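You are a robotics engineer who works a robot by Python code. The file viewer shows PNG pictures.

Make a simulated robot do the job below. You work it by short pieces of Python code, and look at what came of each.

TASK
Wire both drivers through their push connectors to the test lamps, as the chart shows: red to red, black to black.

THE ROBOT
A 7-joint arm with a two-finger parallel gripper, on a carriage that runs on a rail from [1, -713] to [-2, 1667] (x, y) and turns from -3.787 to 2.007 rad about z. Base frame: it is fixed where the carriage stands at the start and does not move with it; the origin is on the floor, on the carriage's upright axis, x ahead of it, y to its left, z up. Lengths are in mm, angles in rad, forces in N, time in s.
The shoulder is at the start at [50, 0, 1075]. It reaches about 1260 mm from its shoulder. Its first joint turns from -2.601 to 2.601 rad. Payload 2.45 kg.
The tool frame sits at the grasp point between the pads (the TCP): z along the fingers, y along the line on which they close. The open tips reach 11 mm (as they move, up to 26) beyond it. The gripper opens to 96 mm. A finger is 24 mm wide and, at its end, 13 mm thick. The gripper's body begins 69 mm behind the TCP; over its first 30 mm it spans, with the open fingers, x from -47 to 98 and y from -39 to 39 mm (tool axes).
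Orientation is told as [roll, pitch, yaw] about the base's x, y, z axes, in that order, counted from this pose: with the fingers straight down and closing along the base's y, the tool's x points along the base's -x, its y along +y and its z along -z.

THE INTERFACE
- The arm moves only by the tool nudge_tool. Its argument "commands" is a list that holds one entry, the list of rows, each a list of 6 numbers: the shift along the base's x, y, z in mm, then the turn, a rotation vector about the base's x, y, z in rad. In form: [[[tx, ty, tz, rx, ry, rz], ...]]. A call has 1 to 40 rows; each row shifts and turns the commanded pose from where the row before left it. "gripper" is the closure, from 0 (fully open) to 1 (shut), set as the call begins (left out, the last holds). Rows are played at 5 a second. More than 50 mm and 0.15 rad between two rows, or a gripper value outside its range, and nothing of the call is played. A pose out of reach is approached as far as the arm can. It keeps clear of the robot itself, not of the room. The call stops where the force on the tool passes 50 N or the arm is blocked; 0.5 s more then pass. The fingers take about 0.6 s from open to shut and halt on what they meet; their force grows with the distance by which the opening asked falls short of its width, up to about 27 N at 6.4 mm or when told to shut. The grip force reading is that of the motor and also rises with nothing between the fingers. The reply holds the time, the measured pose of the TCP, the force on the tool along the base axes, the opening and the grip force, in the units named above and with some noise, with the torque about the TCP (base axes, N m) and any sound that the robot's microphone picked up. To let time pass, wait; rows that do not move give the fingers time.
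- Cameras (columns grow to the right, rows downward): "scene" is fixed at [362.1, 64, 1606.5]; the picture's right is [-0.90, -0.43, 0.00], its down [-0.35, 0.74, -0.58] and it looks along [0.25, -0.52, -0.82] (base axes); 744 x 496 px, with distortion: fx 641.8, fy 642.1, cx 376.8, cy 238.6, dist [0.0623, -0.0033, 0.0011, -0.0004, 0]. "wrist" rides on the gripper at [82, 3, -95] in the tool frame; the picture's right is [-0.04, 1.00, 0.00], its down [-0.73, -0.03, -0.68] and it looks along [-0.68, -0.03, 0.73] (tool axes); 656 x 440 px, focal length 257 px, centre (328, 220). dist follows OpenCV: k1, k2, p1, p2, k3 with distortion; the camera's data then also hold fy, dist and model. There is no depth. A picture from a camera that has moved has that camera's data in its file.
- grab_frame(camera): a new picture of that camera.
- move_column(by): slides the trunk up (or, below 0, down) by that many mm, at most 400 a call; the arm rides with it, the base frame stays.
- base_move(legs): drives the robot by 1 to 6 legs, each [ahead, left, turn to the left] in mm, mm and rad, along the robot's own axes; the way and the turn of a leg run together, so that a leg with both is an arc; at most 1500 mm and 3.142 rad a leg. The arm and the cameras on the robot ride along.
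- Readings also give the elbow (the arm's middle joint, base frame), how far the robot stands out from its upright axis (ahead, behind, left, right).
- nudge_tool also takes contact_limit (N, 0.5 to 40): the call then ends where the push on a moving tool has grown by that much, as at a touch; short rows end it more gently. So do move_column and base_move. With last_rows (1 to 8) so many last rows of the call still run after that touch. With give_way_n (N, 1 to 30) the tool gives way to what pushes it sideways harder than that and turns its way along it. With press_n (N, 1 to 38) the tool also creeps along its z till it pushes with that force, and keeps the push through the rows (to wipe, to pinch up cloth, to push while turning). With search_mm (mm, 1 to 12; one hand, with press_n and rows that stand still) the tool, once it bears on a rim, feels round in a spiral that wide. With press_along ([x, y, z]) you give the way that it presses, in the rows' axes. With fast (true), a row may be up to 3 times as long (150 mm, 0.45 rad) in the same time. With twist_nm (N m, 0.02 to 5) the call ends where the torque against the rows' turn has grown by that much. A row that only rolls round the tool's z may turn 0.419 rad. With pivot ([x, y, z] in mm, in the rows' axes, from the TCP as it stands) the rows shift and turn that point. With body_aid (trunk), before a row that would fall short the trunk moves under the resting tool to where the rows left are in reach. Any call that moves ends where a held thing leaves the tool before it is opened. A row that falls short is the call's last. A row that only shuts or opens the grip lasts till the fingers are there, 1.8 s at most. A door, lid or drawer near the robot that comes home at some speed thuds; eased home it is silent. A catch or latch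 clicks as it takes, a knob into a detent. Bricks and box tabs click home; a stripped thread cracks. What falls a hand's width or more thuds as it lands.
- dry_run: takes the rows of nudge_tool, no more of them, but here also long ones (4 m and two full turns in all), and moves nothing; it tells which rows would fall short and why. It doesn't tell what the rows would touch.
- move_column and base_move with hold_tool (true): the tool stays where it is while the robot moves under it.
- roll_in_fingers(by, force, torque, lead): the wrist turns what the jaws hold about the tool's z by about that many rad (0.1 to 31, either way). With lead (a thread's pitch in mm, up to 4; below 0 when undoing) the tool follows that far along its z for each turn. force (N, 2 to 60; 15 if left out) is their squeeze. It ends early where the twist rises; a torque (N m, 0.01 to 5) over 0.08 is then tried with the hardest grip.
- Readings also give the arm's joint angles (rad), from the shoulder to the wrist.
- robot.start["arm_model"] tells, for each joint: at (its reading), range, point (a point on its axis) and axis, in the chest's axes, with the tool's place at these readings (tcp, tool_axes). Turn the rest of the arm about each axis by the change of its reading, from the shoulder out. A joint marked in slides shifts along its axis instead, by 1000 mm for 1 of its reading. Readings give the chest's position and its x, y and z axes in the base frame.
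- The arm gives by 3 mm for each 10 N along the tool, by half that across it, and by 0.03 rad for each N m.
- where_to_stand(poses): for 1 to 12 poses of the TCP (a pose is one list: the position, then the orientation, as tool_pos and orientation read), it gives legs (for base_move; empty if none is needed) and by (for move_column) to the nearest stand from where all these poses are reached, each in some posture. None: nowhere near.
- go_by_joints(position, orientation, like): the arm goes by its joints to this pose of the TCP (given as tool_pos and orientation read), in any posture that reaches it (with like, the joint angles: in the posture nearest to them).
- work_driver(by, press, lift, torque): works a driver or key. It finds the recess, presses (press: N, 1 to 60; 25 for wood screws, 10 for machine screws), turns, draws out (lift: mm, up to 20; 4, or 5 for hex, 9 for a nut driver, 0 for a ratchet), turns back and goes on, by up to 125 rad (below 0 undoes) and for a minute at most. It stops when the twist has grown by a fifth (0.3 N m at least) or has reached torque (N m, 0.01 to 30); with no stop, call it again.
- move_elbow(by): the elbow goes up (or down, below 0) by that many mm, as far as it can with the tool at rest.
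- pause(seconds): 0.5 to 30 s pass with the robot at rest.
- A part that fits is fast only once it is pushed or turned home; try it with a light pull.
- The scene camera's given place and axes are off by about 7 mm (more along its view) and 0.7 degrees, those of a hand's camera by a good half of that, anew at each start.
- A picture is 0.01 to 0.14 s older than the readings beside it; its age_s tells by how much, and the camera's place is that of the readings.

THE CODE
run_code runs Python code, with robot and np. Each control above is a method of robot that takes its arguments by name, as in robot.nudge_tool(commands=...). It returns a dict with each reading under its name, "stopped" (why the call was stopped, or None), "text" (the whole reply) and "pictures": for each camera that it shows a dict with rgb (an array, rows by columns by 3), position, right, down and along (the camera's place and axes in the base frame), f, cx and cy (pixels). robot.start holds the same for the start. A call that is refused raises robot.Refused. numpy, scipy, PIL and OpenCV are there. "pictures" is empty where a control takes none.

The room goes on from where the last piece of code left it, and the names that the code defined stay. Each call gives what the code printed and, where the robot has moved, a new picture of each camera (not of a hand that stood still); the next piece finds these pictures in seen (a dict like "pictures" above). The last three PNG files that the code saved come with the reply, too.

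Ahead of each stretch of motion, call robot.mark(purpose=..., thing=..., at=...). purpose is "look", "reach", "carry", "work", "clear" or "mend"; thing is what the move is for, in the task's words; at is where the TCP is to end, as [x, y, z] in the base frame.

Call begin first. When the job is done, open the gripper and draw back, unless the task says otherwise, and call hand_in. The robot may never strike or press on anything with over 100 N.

Request:
begin()

```text
The code runs in /workdir/runs/start0.
clock: 0.0
tool_pos: [361.9, -549.6, 1070.5]
orientation: [0.001, 0.0, 0.001]
force: [0.4, 0.2, -0.3]
torque: [0.03, -0.02, -0.01]
width: 96.2
grasp_force: 0.0
joint angles: [1.056, 1.894, 0.094, 0.113, 0.0, -1.894, -1.056]
elbow: [313.5, -470.5, 1256.1]
trunk travel left (down, up): [-580.0, 130.0]
robot x, y, heading: [2.0, 0.2, 0.003]
stands out: [413.0, 267.0, 1878.0, 923.0]
chest position: [-0.4, -0.4, 1074.8]
chest axes: [[1.0, 0.0, 0.0], [0.0, 1.0, 0.0], [0.0, 0.0, 1.0]]
at 0 s; pictures: scene, wrist
```

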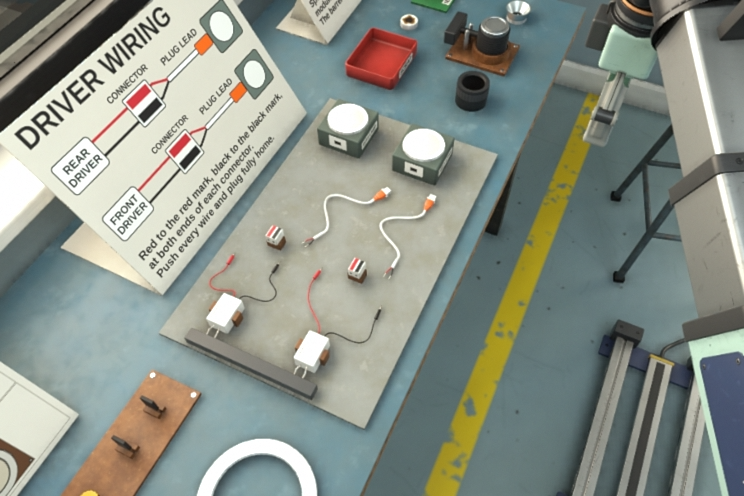

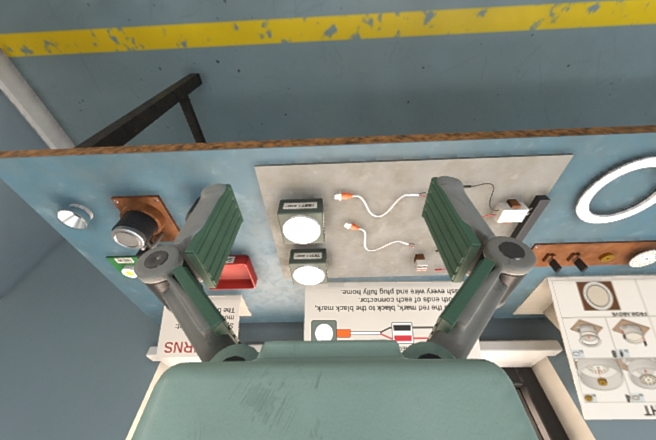

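```python
from PIL import Image
import cv2, json
s=robot.start
print(s.keys())
print(s['arm_model'])
for k,p in s['pictures'].items():
    print(k,{a:b for a,b in p.items() if a!='rgb'})
def crop(p,box,sc,name):
    im=Image.fromarray(p['rgb']).crop(box)
    im=im.resize((int(im.width*sc),int(im.height*sc)),Image.BICUBIC); im.save(name)
crop(s['pictures']['scene'],(150,90,510,440),3.5,'a.png')
crop(s['pictures']['scene'],(0,0,320,300),3.5,'b.png')
crop(s['pictures']['wrist'],(240,140,590,350),4,'c.png')
```

```text
dict_keys(['stopped', 'text', 'clock', 'tool_pos', 'orientation', 'force', 'torque', 'width', 'grasp_force', 'joint angles', 'elbow', 'trunk travel left (down, up)', 'robot x, y, heading', 'stands out', 'chest position', 'chest axes', 'pictures', 'arm_model'])
{'at': [1.0554, 1.89403, 0.09407, 0.11397, 0.0, -1.89403, -1.0554], 'range': [[-2.56563, 2.56563], [0.66323, 2.40855], [0.0, 0.29671], [0.0, 0.29671], [-2.86234, 2.86234], [-2.00713, 2.00713], [-3.00197, 3.00197]], 'point': [[50.0, 0.0, -130.0], [50.0, 0.0, 0.0], [252.8, -358.1, 137.9], [315.5, -468.6, 180.4], [315.5, -468.6, 180.4], [362.2, -551.1, 212.2], [362.2, -551.1, 147.2]], 'axis': [[0.0, 0.0, -1.0], [-0.8701, -0.4929, 0.0], [0.4674, -0.825, 0.3176], [0.4674, -0.825, 0.3176], [0.4674, -0.825, 0.3176], [-0.8701, -0.4929, 0.0], [-0.0001, 0.0, -1.0]], 'slides': [False, False, True, True, False, False, False], 'tcp': [362.2, -551.1, -4.4], 'tool_axes': [[-1.0, 0.0, 0.0001], [0.0, 1.0, 0.0], [-0.0001, 0.0, -1.0]]}
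scene {'position': array([ 362.1,   64. , 1606.5]), 'right': array([-0.9021, -0.4316,  0.    ]), 'down': array([-0.3527,  0.7373, -0.5762]), 'along': array([ 0.2487, -0.5198, -0.8173]), 'f': 641.8, 'cx': 376.8, 'cy': 238.6, 'fy': 642.1, 'dist': array([ 0.0623, -0.0033,  0.0011, -0.0004,  0.    ]), 'model': 'radial', 'age_s': 0.031}
wrist {'position': array([ 278.9, -547.3, 1165. ]), 'right': array([0.0394, 0.9992, 0.0013]), 'down': array([ 0.7334, -0.0298,  0.6791]), 'along': array([ 0.6786, -0.0259, -0.734 ]), 'f': 257.0, 'cx': 328.0, 'cy': 220.0, 'age_s': 0.023}
at 0 s; pictures: a.png, b.png, c.png
```

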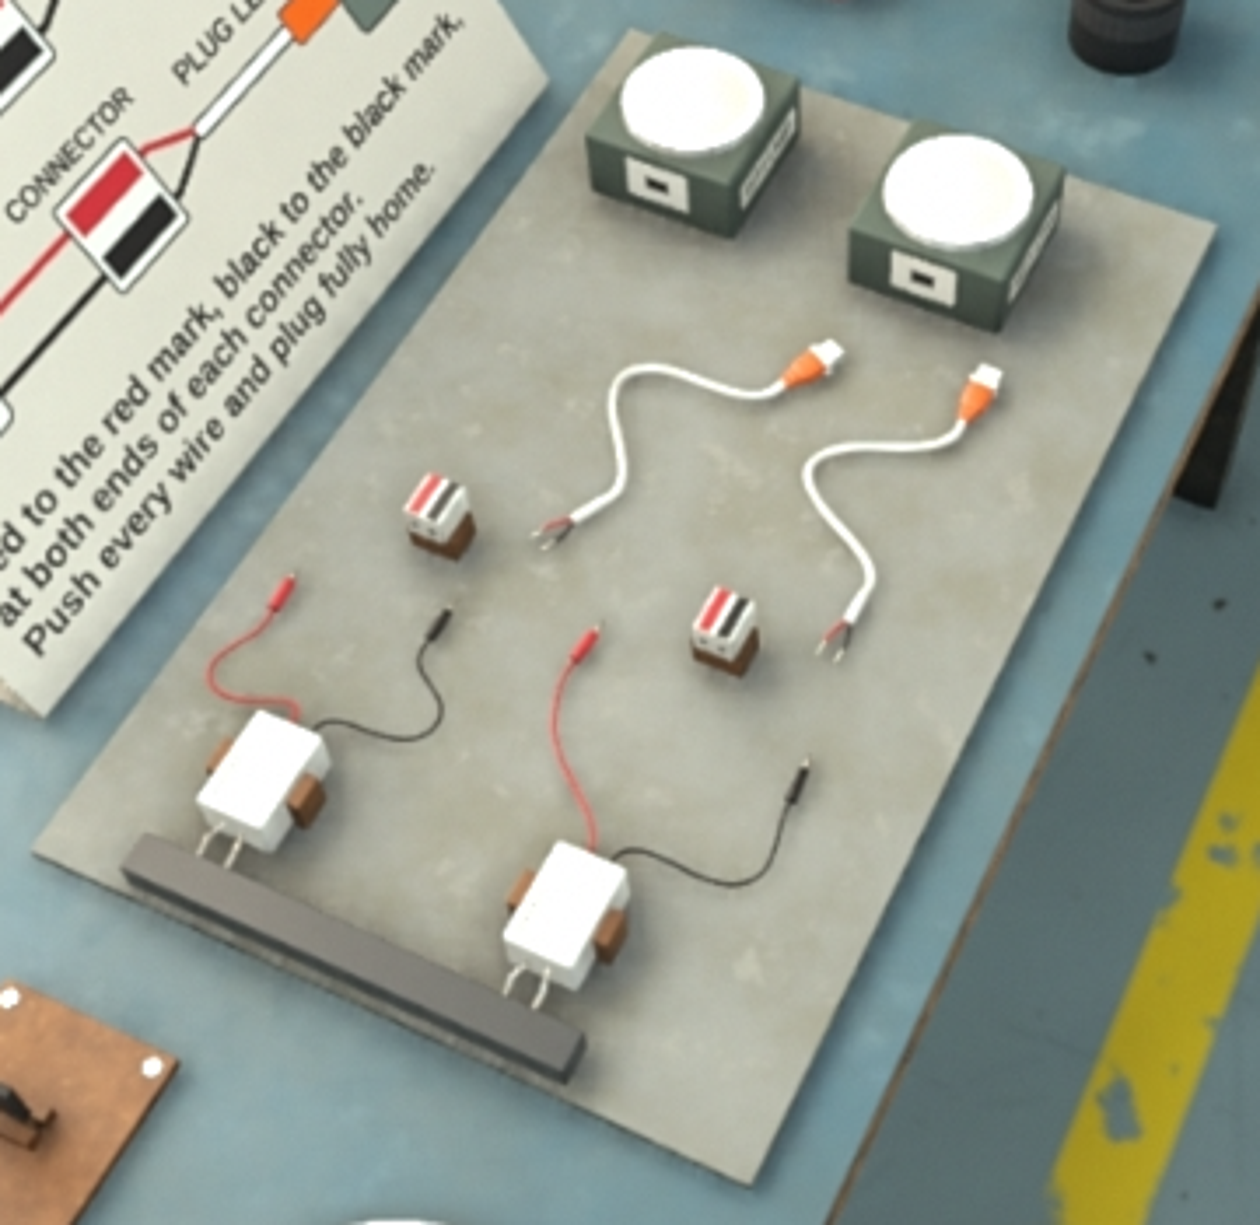

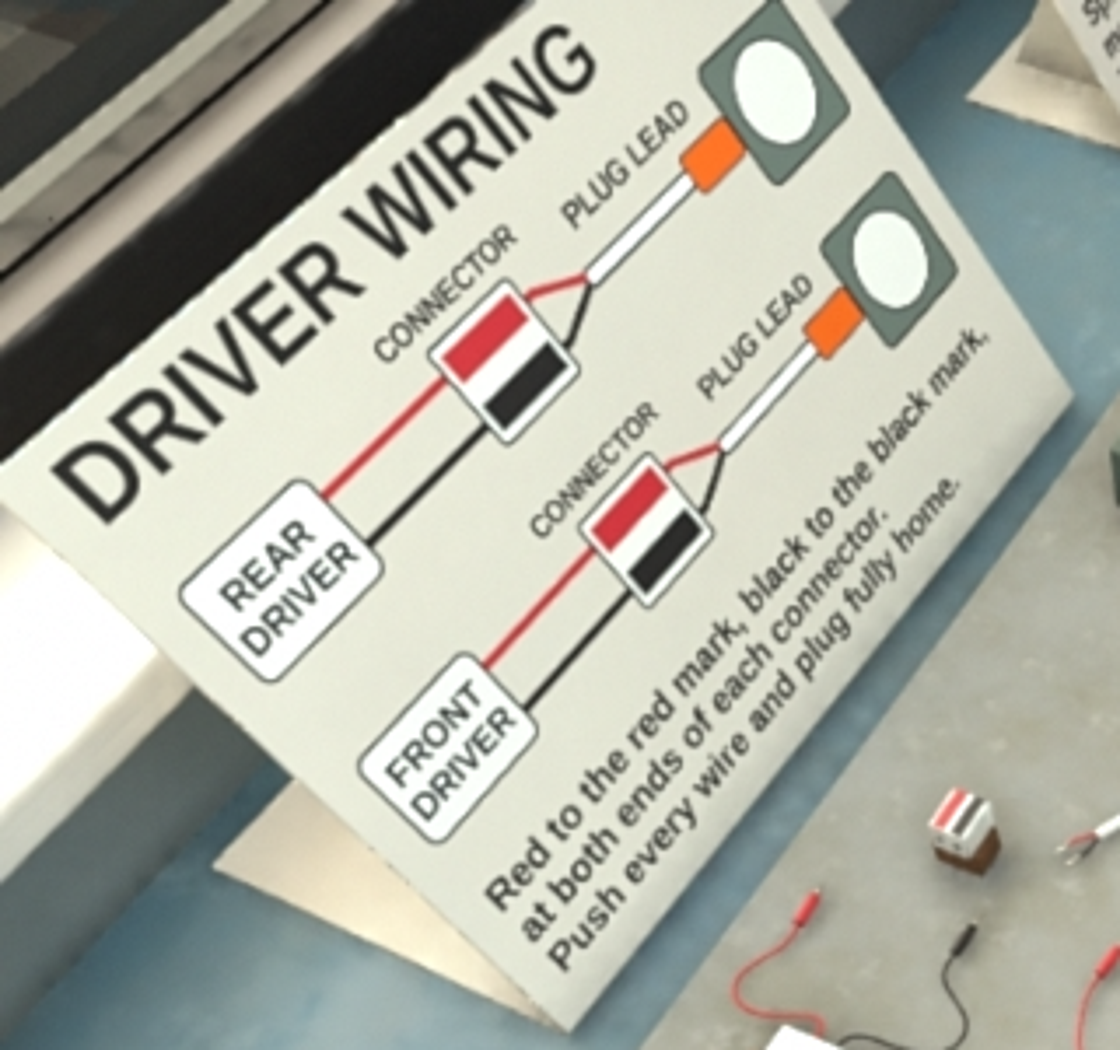

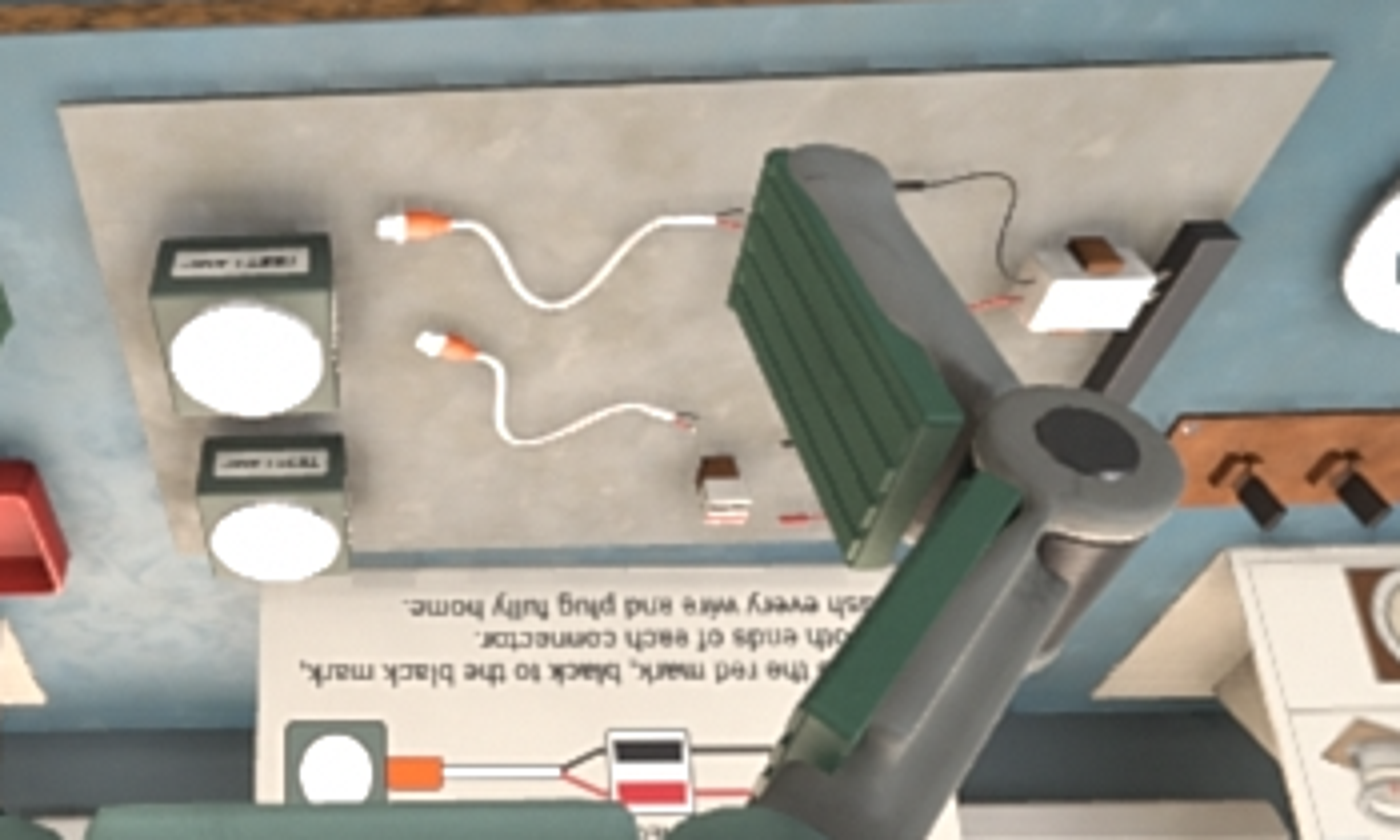

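```python
from scipy.spatial.transform import Rotation as Rot
from scipy.optimize import least_squares
np.set_printoptions(precision=2,suppress=True,linewidth=150)
def camR(p): return np.array([p['right'],p['down'],p['along']],float)
def ray(p,u,v):
    if 'dist' in p:
        K=np.array([[p['f'],0,p['cx']],[0,p['fy'],p['cy']],[0,0,1]])
        x,y=cv2.undistortPoints(np.array([[[u,v]]],float),K,np.array(p['dist']))[0,0]
    else: x,y=(u-p['cx'])/p['f'],(v-p['cy'])/p['f']
    d=camR(p).T@np.array([x,y,1.]); return np.array(p['position'],float),d/np.linalg.norm(d)
def proj(p,X):
    X=np.atleast_2d(np.array(X,float)); c=(X-p['position'])@camR(p).T
    if 'dist' in p:
        K=np.array([[p['f'],0,p['cx']],[0,p['fy'],p['cy']],[0,0,1]])
        return cv2.projectPoints(c,np.zeros(3),np.zeros(3),K,np.array(p['dist']))[0][:,0].squeeze()
    return np.c_[p['cx']+p['f']*c[:,0]/c[:,2],p['cy']+p['f']*c[:,1]/c[:,2]].squeeze()
def onz(p,u,v,z):
    o,d=ray(p,u,v); return o+d*(z-o[2])/d[2]
def tri(rays):
    A=np.zeros((3,3));b=np.zeros(3)
    for o,d in rays:
        M=np.eye(3)-np.outer(d,d);A+=M;b+=M@o
    X=np.linalg.solve(A,b)
    return X,[round(float(np.linalg.norm(np.cross(X-o,d))),2) for o,d in rays]
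S0=s['pictures']['scene'];W0=s['pictures']['wrist']
A=lambda x,y:(150+x/3.5,90+y/3.5)
C=lambda x,y:(240+x/4,140+y/4)
prs={'c near-':((1217,225),(60,103)),'c near+':((752,1185),(1333,60)),'c far-':((632,30),(178,553)),
'lampF':((958,190),(247,360)),'lampR':((692,98),(275,541)),'plugF':((977,402),(428,226)),'plugR':((803,370),(459,350)),
'sheathF':((849,620),(716,220)),'sheathR':((573,519),(675,418)),'blkF':((797,786),(905,186)),'connR':((437,497),(727,513)),'redR':((282,595),(797,518))}
for k,(a,c) in prs.items():
    print(k,*tri([ray(S0,*A(*a)),ray(W0,*C(*c))]))
r=robot.grab_frame(camera='scene'); print(r.keys(), r['text'])
```

```text
c near- [ 490.4  -673.01  815.08] [7.1, 7.1]
c near+ [ 491.88 -175.12  804.94] [1.61, 1.61]
c far- [ 807.81 -678.01  805.99] [7.19, 7.19]
lampF [ 598.99 -608.85  850.79] [6.61, 6.61]
lampR [ 736.36 -609.54  849.19] [6.9, 6.9]
plugF [ 552.31 -527.17  817.58] [4.66, 4.66]
plugR [ 630.78 -511.63  814.59] [5.19, 5.19]
sheathF [ 557.3  -402.28  812.29] [3.85, 3.85]
sheathR [ 686.71 -397.54  811.39] [4.23, 4.23]
blkF [ 544.35 -324.43  808.96] [3.29, 3.29]
connR [ 733.43 -367.92  837.35] [3.76, 3.76]
redR [ 778.9  -311.3   809.53] [4.36, 4.36]
dict_keys(['stopped', 'text', 'taken', 'pictures']) taken
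at 0 s; pictures: none, as the robot has not moved
```

```python
def grab(cam,n=8):
    ims=[];ps=[]
    for i in range(n):
        p=robot.grab_frame(camera=cam)['pictures'][cam]; ims.append(p['rgb'].astype(np.float32)); ps.append(p)
    q=dict(ps[-1]); q['f32']=np.mean(ims,0); q['rgb']=np.clip(q['f32']+.5,0,255).astype(np.uint8)
    for k in ['position','right','down','along']: q[k]=np.mean([p[k] for p in ps],0)
    q['sd']=np.std([p['position'] for p in ps],0)
    return q
import time
t=time.time()
S0=grab('scene',10);W0=grab('wrist',10)
print(time.time()-t, W0['position'], W0['sd'])
def crop(p,box,sc,name,marks=None,grid=0,gam=1.0):
    a=p['rgb']
    if gam!=1: a=(255*(a/255.)**gam).astype(np.uint8)
    im=Image.fromarray(a).crop(box)
    im=im.resize((int(im.width*sc),int(im.height*sc)),Image.LANCZOS)
    from PIL import ImageDraw
    d=ImageDraw.Draw(im)
    if grid:
        for x in range((box[0]//grid+1)*grid,box[2],grid):
            X=(x-box[0])*sc; d.line([X,0,X,8],fill=(255,255,0)); d.text((X+2,8),str(x),fill=(255,255,0))
        for y in range((box[1]//grid+1)*grid,box[3],grid):
            Y=(y-box[1])*sc; d.line([0,Y,8,Y],fill=(255,255,0)); d.text((10,Y-5),str(y),fill=(255,255,0))
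    if marks is not None:
        for m in np.atleast_2d(marks):
            X,Y=(m[0]-box[0])*sc,(m[1]-box[1])*sc
            d.line([X-5,Y,X+5,Y],fill=(0,255,255));d.line([X,Y-5,X,Y+5],fill=(0,255,255))
    if name: im.save(name)
    return im
crop(S0,(300,240,410,330),11,'a.png',grid=10)
crop(S0,(215,205,325,295),11,'b.png',grid=10)
crop(S0,(310,95,460,225),8,'c.png',grid=10)
```

```text
6.628118515014648 [ 278.9 -547.3 1165. ] [0. 0. 0.]
at 0 s; pictures: a.png, b.png, c.png
```

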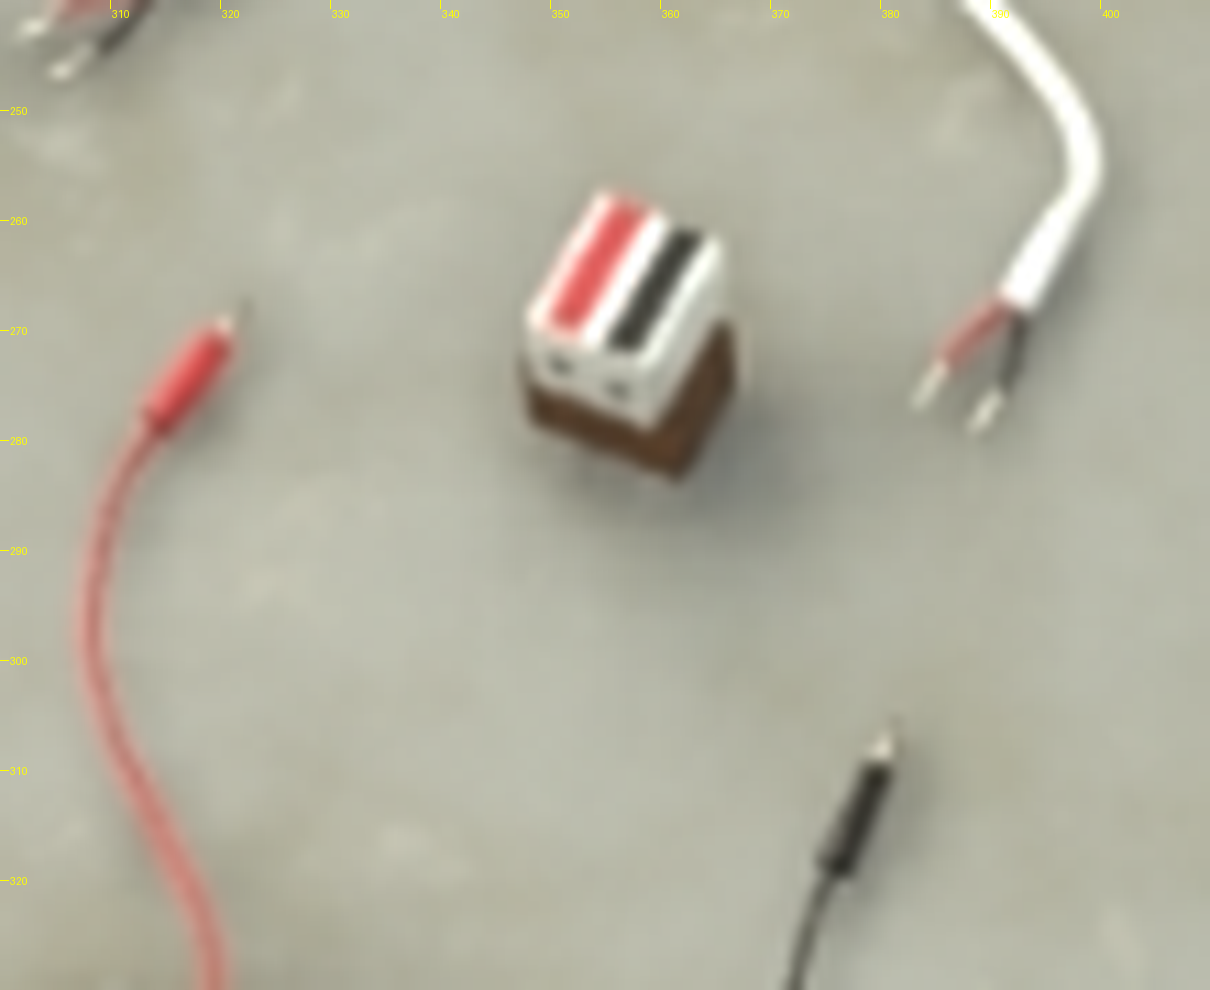

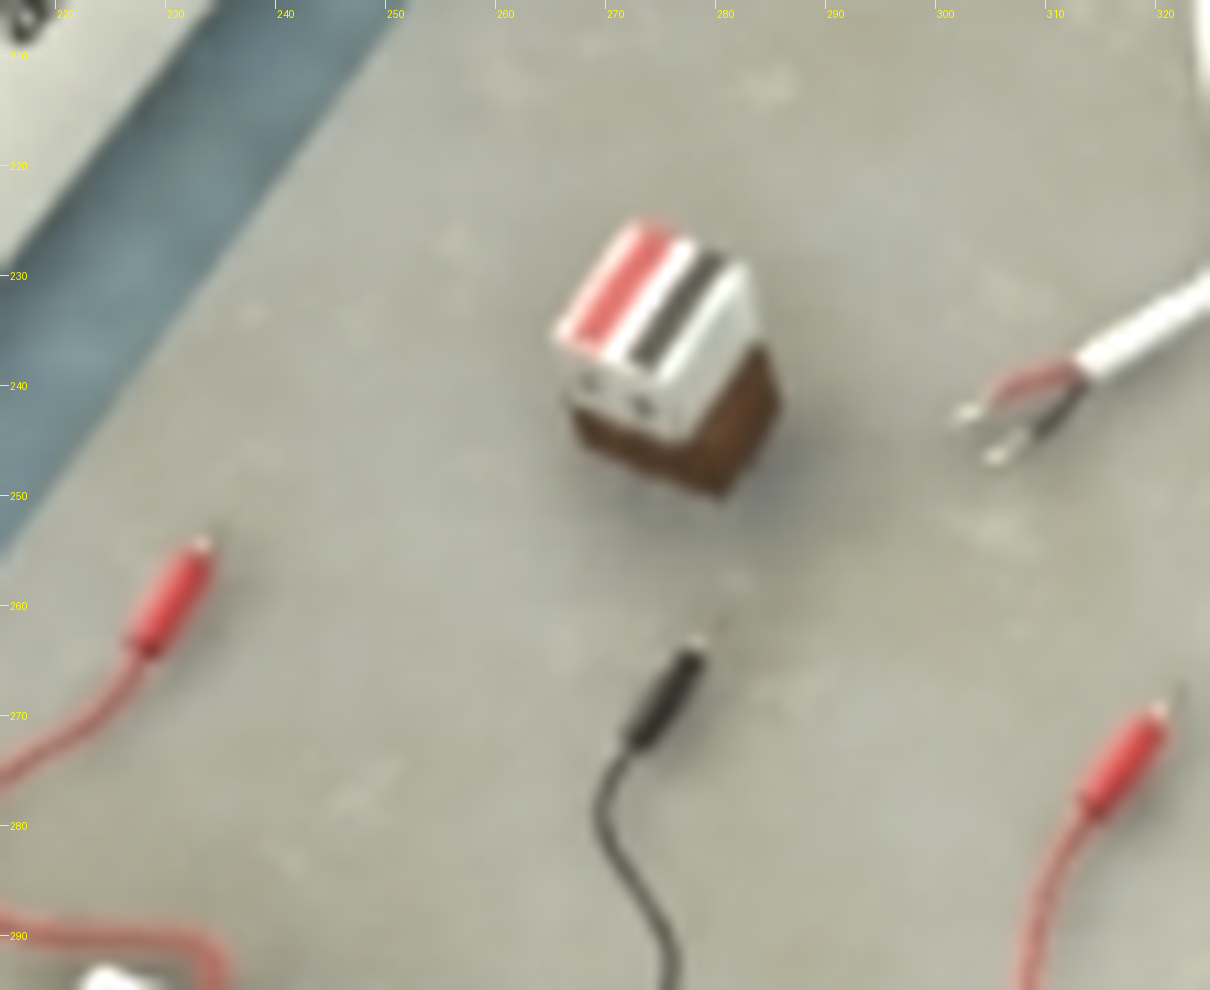

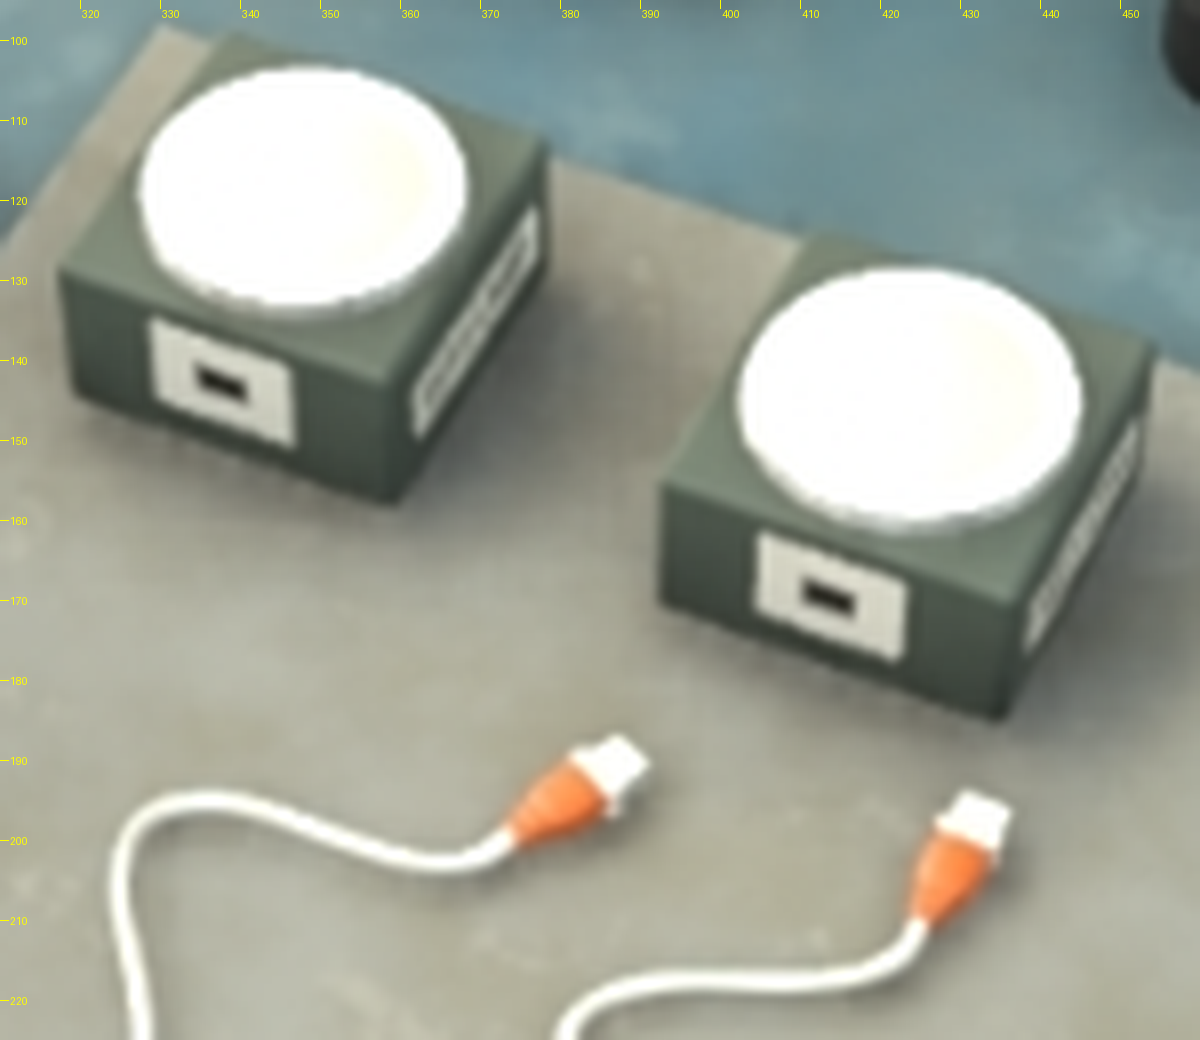

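```python
print('chart corner',tri([ray(S0,306.5,113),ray(W0,305.5,286)]))
print('chart lamp',tri([ray(S0,254.5,73.5),ray(W0,324,333)]))
print('chart conn',tri([ray(S0,184.5,151),ray(W0,402.5,333)]))
R0=np.diag([-1.,1,-1])
def Rof(o): return Rot.from_euler('xyz',o).as_matrix()@R0
def oof(R): return Rot.from_matrix(R@R0.T).as_euler('xyz')
def Ryaw(y,tilt=0): return Rot.from_rotvec([0,-tilt,0]).as_matrix()@Rof([0,0,y])
def rows_between(p0,Ra,p1,Rb,step=30,rs=0.12,n=None):
    d=np.array(p1,float)-p0; rv=Rot.from_matrix(Rb@Ra.T).as_rotvec()
    if n is None: n=int(max(1,np.ceil(np.linalg.norm(d)/step),np.ceil(np.linalg.norm(rv)/rs)))
    return [list(np.r_[d/n,rv/n]) for _ in range(n)]
p=np.array(s['tool_pos']);R=Rof(s['orientation'])
way=[([779,-311,890],Ryaw(1.57)),([779,-311,832],Ryaw(1.57)),([710,-340,850],Ryaw(1.57,.87)),([544,-324,832],Ryaw(1.57)),([585,-340,850],Ryaw(1.57,.87)),([560,-400,900],Ryaw(0)),([557,-410,832],Ryaw(-1.57)),([736,-550,855],Ryaw(-1.57)),([630,-511,832],Ryaw(-2.2))]
rows=[]
for q,Q in way:
    rows+=rows_between(p,R,q,Q,n=1);p=np.array(q,float);R=Q
print(Ryaw(1.57,.87))
print(robot.dry_run(commands=[rows])['text'])
```

```text
chart corner (array([ 827.71, -626.03,  812.73]), [3.54, 3.54])
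chart lamp (array([ 890.51, -584.23,  904.58]), [6.45, 6.45])
chart conn (array([ 894.22, -397.96,  904.65]), [4.5, 4.5])
[[-0.   -0.64  0.76]
 [-1.    0.    0.  ]
 [-0.   -0.76 -0.64]]
every row is in reach
at 0 s; pictures: scene, wrist
```

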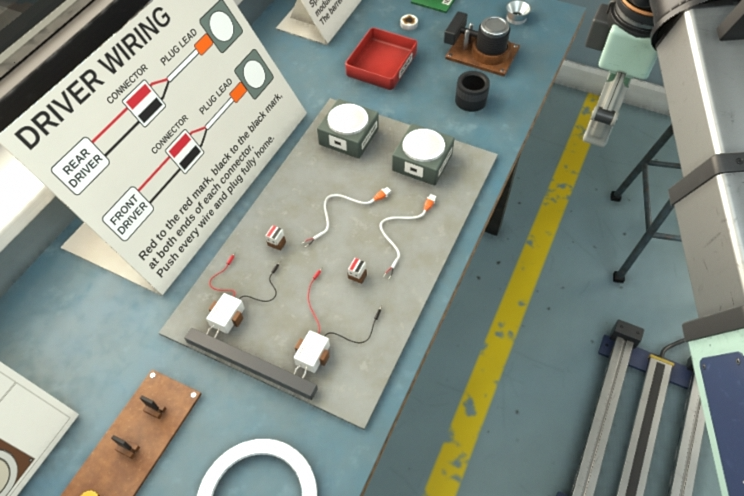

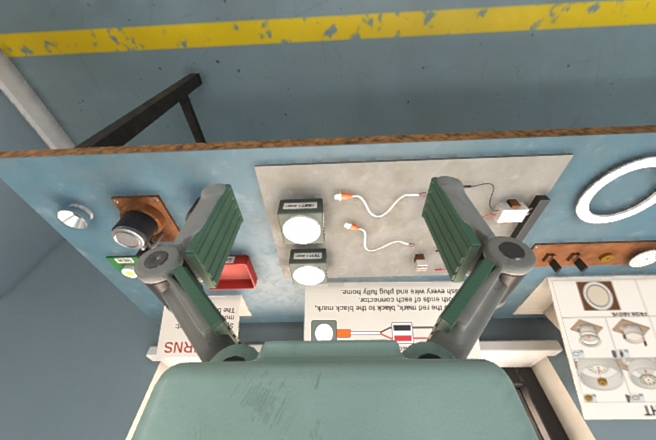

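```python
LOG=[];V={'W0':W0};V['W0']['rd']=s
last=s
def show(r):
    print('t',r['clock'],'pos',r['tool_pos'],'ori',r['orientation'],'F',r['force'],'T',r['torque'],'w',r['width'],'g',r['grasp_force'],'stop',r['stopped'])
    for l in r['text'].split('\n'):
        if not l.startswith(('clock','tool_pos','orientation','force:','torque:','width','grasp_force','joint angles','elbow','trunk travel','robot x','stands out','chest')): print('   >',l)
CP=np.array(s['tool_pos'],float);CR=Rof(s['orientation'])
def nudge(rows,**k):
    global last,CP,CR
    rows=[[float(x) for x in r] for r in rows]
    r=robot.nudge_tool(commands=[rows],**k); last=r
    for w in rows:
        CP=CP+np.array(w[:3]);CR=Rot.from_rotvec(w[3:]).as_matrix()@CR
    LOG.append((rows,k,r));show(r);print('   cmd',CP,np.round(oof(CR),4).tolist())
    return r
def path(way,step=30,rs=0.12,p=None,R=None):
    p=CP.copy() if p is None else np.array(p,float);R=CR.copy() if R is None else R;rows=[]
    for w in way:
        q,Q=w[0],w[1]; st=w[2] if len(w)>2 else step
        rows+=rows_between(p,R,q,Q,st,rs);p=np.array(q,float);R=Q
    return rows
def snap(name,n=6):
    V[name]=grab('wrist',n);V[name]['rd']=last;return V[name]
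robot.mark(purpose='reach',thing="rear driver's red wire",at=[779,-311,832])
nudge(path([([530,-455,960],Ryaw(0.45))],step=35))
w=snap('W1');crop(w,(0,0,656,440),2,'a.png',grid=50)
print({k:w[k] for k in ['position','right','down','along','sd']})
```

```text
t 2.0 pos [530.4, -456.8, 960.7] ori [0.002, -0.001, 0.449] F [-0.2, 0.2, 1.1] T [0.01, 0.01, -0.02] w 96.2 g 0.0 stop None
   > joints allow a turn about the tool's z of: [4.189, -1.745]
   cmd [ 530. -455.  960.] [0.0, 0.0, 0.45]
{'position': array([ 453.3, -488.3, 1053.8]), 'right': array([-0.4 ,  0.92,  0.  ]), 'down': array([0.67, 0.29, 0.68]), 'along': array([ 0.62,  0.27, -0.73]), 'sd': array([0., 0., 0.])}
at 2 s; pictures: scene, wrist, a.png
```

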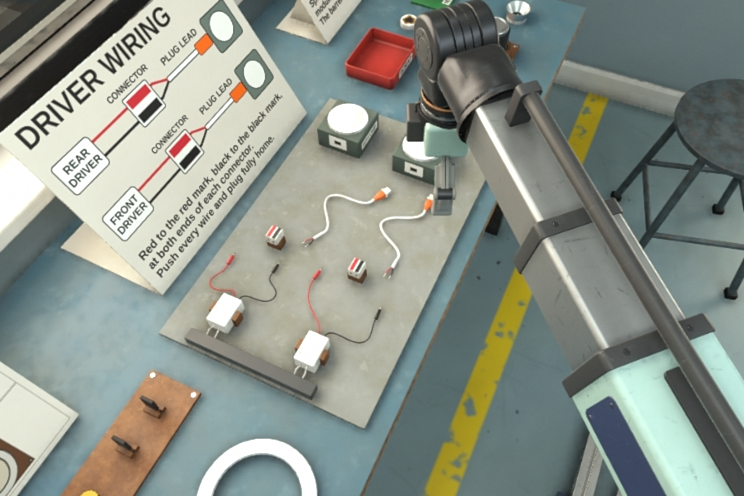

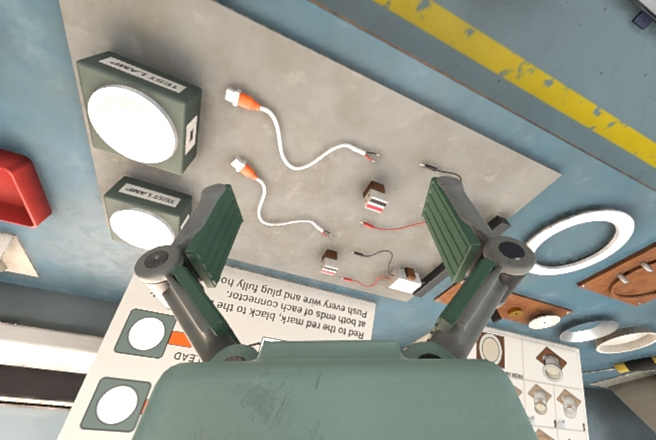

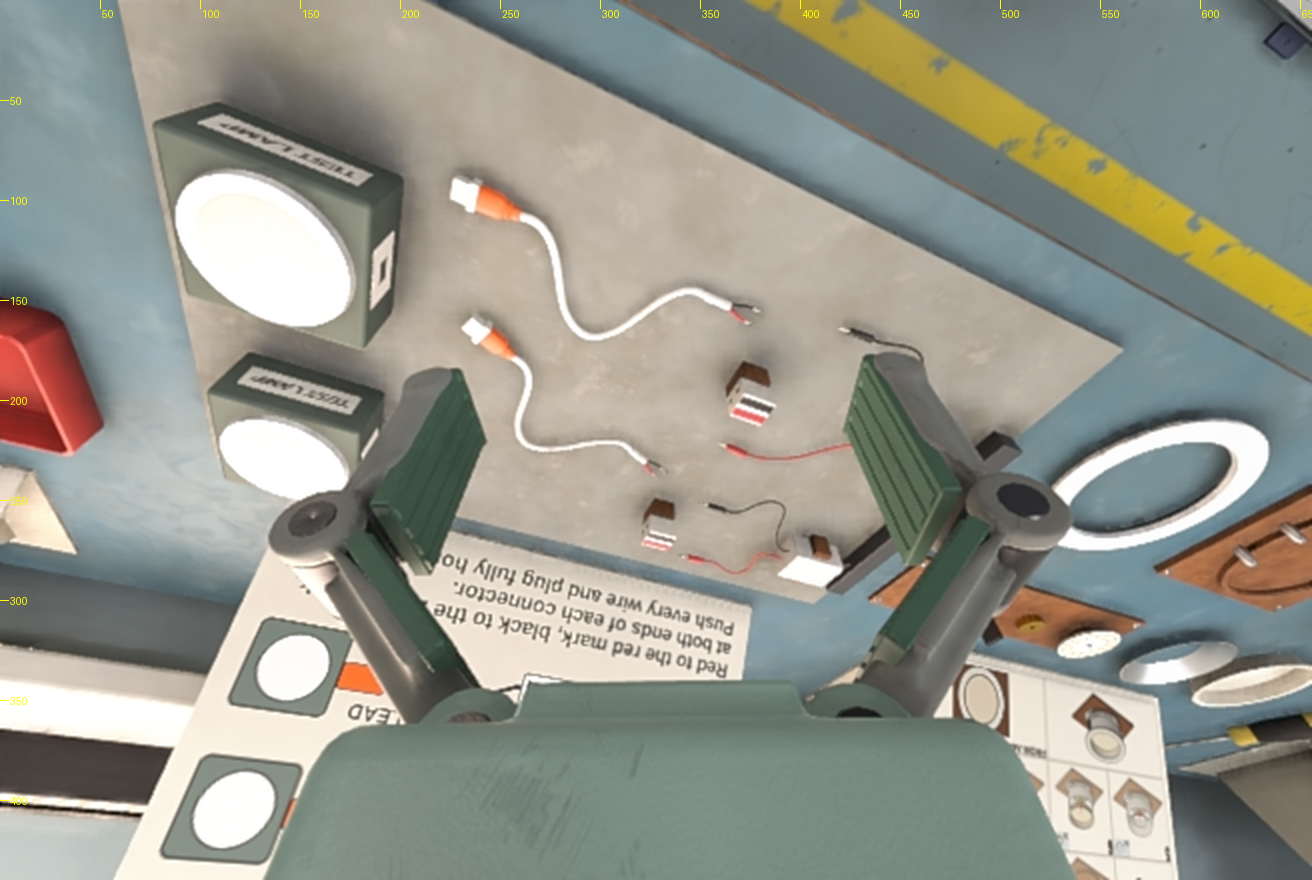

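```python
nudge(path([([625,-385,895],Ryaw(1.0))],step=30))
w=snap('W2');crop(w,(0,0,656,440),2,'a.png',grid=50)
nudge(path([([715,-340,875],Ryaw(1.4))],step=30))
w=snap('W3');crop(w,(0,0,656,440),2,'b.png',grid=50)
```

```text
t 3.6 pos [625.1, -387.2, 896.1] ori [0.001, 0.0, 0.996] F [-0.3, 0.4, 0.1] T [-0.02, 0.01, 0.0] w 96.2 g 0.0 stop None
   > joints allow a turn about the tool's z of: [4.538, -1.396]
   cmd [ 625. -385.  895.] [0.0, 0.0, 1.0]
t 5.1 pos [714.2, -341.5, 875.9] ori [0.004, 0.0, 1.397] F [0.6, -0.7, -0.7] T [0.01, 0.01, -0.02] w 96.2 g 0.0 stop None
   > joints allow a turn about the tool's z of: [4.887, -1.047]
   cmd [ 715. -340.  875.] [0.0, 0.0, 1.4]
at 5 s; pictures: scene, wrist, a.png, b.png
```

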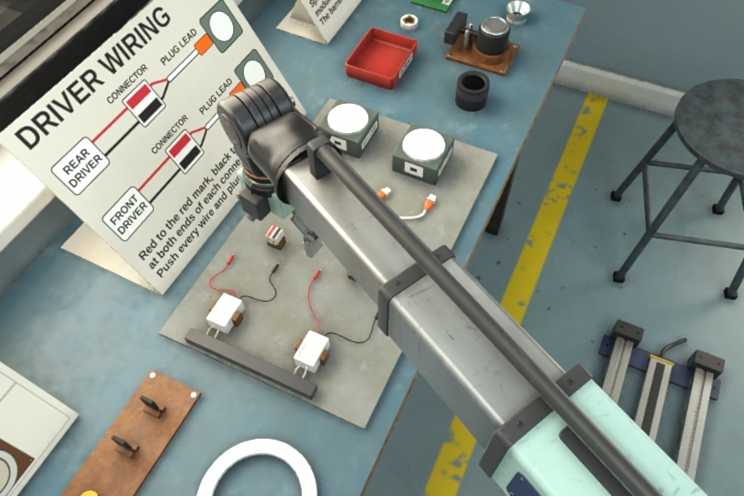

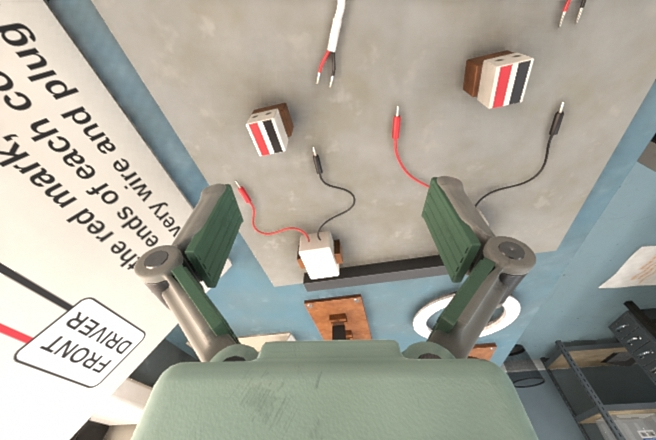

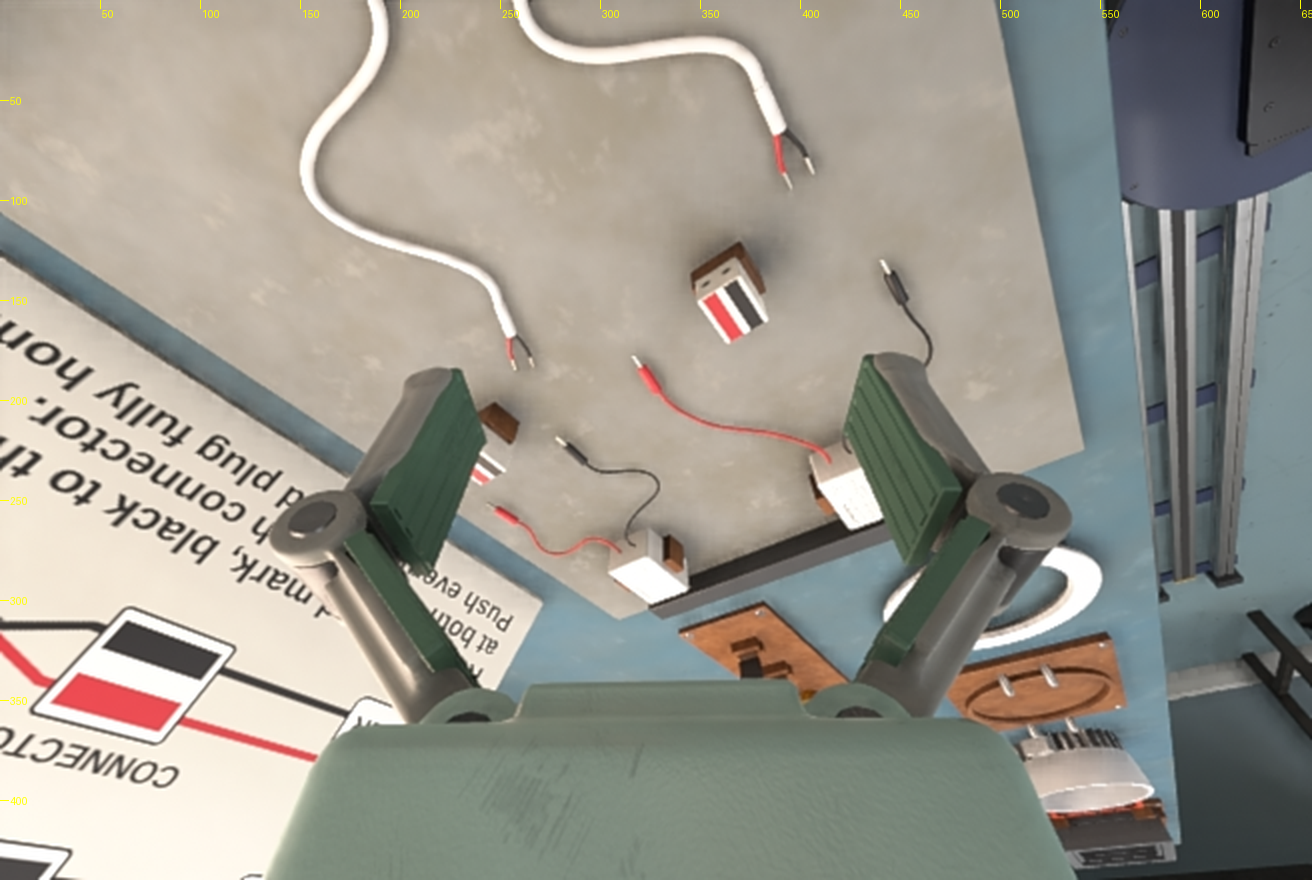

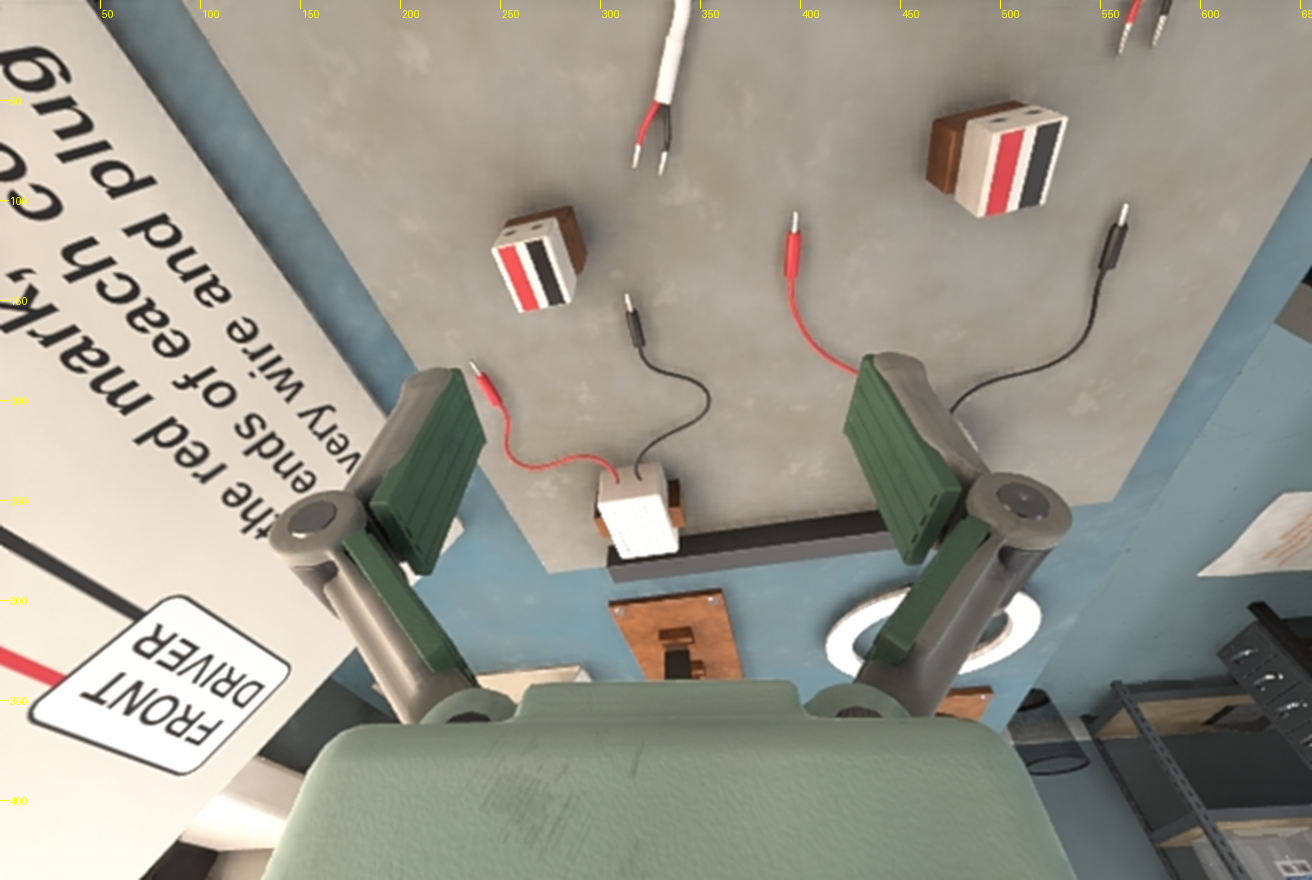

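```python
np.set_printoptions(precision=4)
for k,w in V.items():
    rd=w['rd'];R=Rof(rd['orientation']);p=np.array(rd['tool_pos'])
    print(k,R.T@(w['position']-p),(camR(w)@R).ravel())
np.set_printoptions(precision=2)
def tile(items,name,cols=2):
    ims=[crop(*it[:3],None,**(it[3] if len(it)>3 else {'grid':10})) for it in items]
    W=max(i.width for i in ims);H=max(i.height for i in ims);rws=(len(ims)+cols-1)//cols
    o=Image.new('RGB',(W*cols,H*rws))
    for i,im in enumerate(ims): o.paste(im,((i%cols)*W,(i//cols)*H))
    o.save(name)
crop(V['W3'],(225,90,345,210),10,'a.png',grid=10)
crop(V['W3'],(455,20,575,140),10,'b.png',grid=10)
crop(V['W2'],(340,60,460,180),10,'c.png',grid=10)
```

```text
W0 [ 82.9977   2.4775 -94.4976] [-0.0404  0.9992 -0.0003 -0.7334 -0.0299 -0.6791 -0.6786 -0.0273  0.734 ]
W1 [ 83.0379   5.275  -93.1727] [-0.042   0.9991  0.002  -0.7332 -0.0295 -0.6794 -0.6787 -0.0301  0.7337]
W2 [ 80.8174   2.9102 -95.3971] [-0.0376  0.9992  0.0003 -0.7326 -0.0273 -0.6801 -0.6795 -0.0258  0.7332]
W3 [ 81.9661   3.4473 -93.687 ] [-0.0392  0.9992  0.0005 -0.7339 -0.0286 -0.6788 -0.6782 -0.0269  0.7344]
at 5 s; pictures: a.png, b.png, c.png
```

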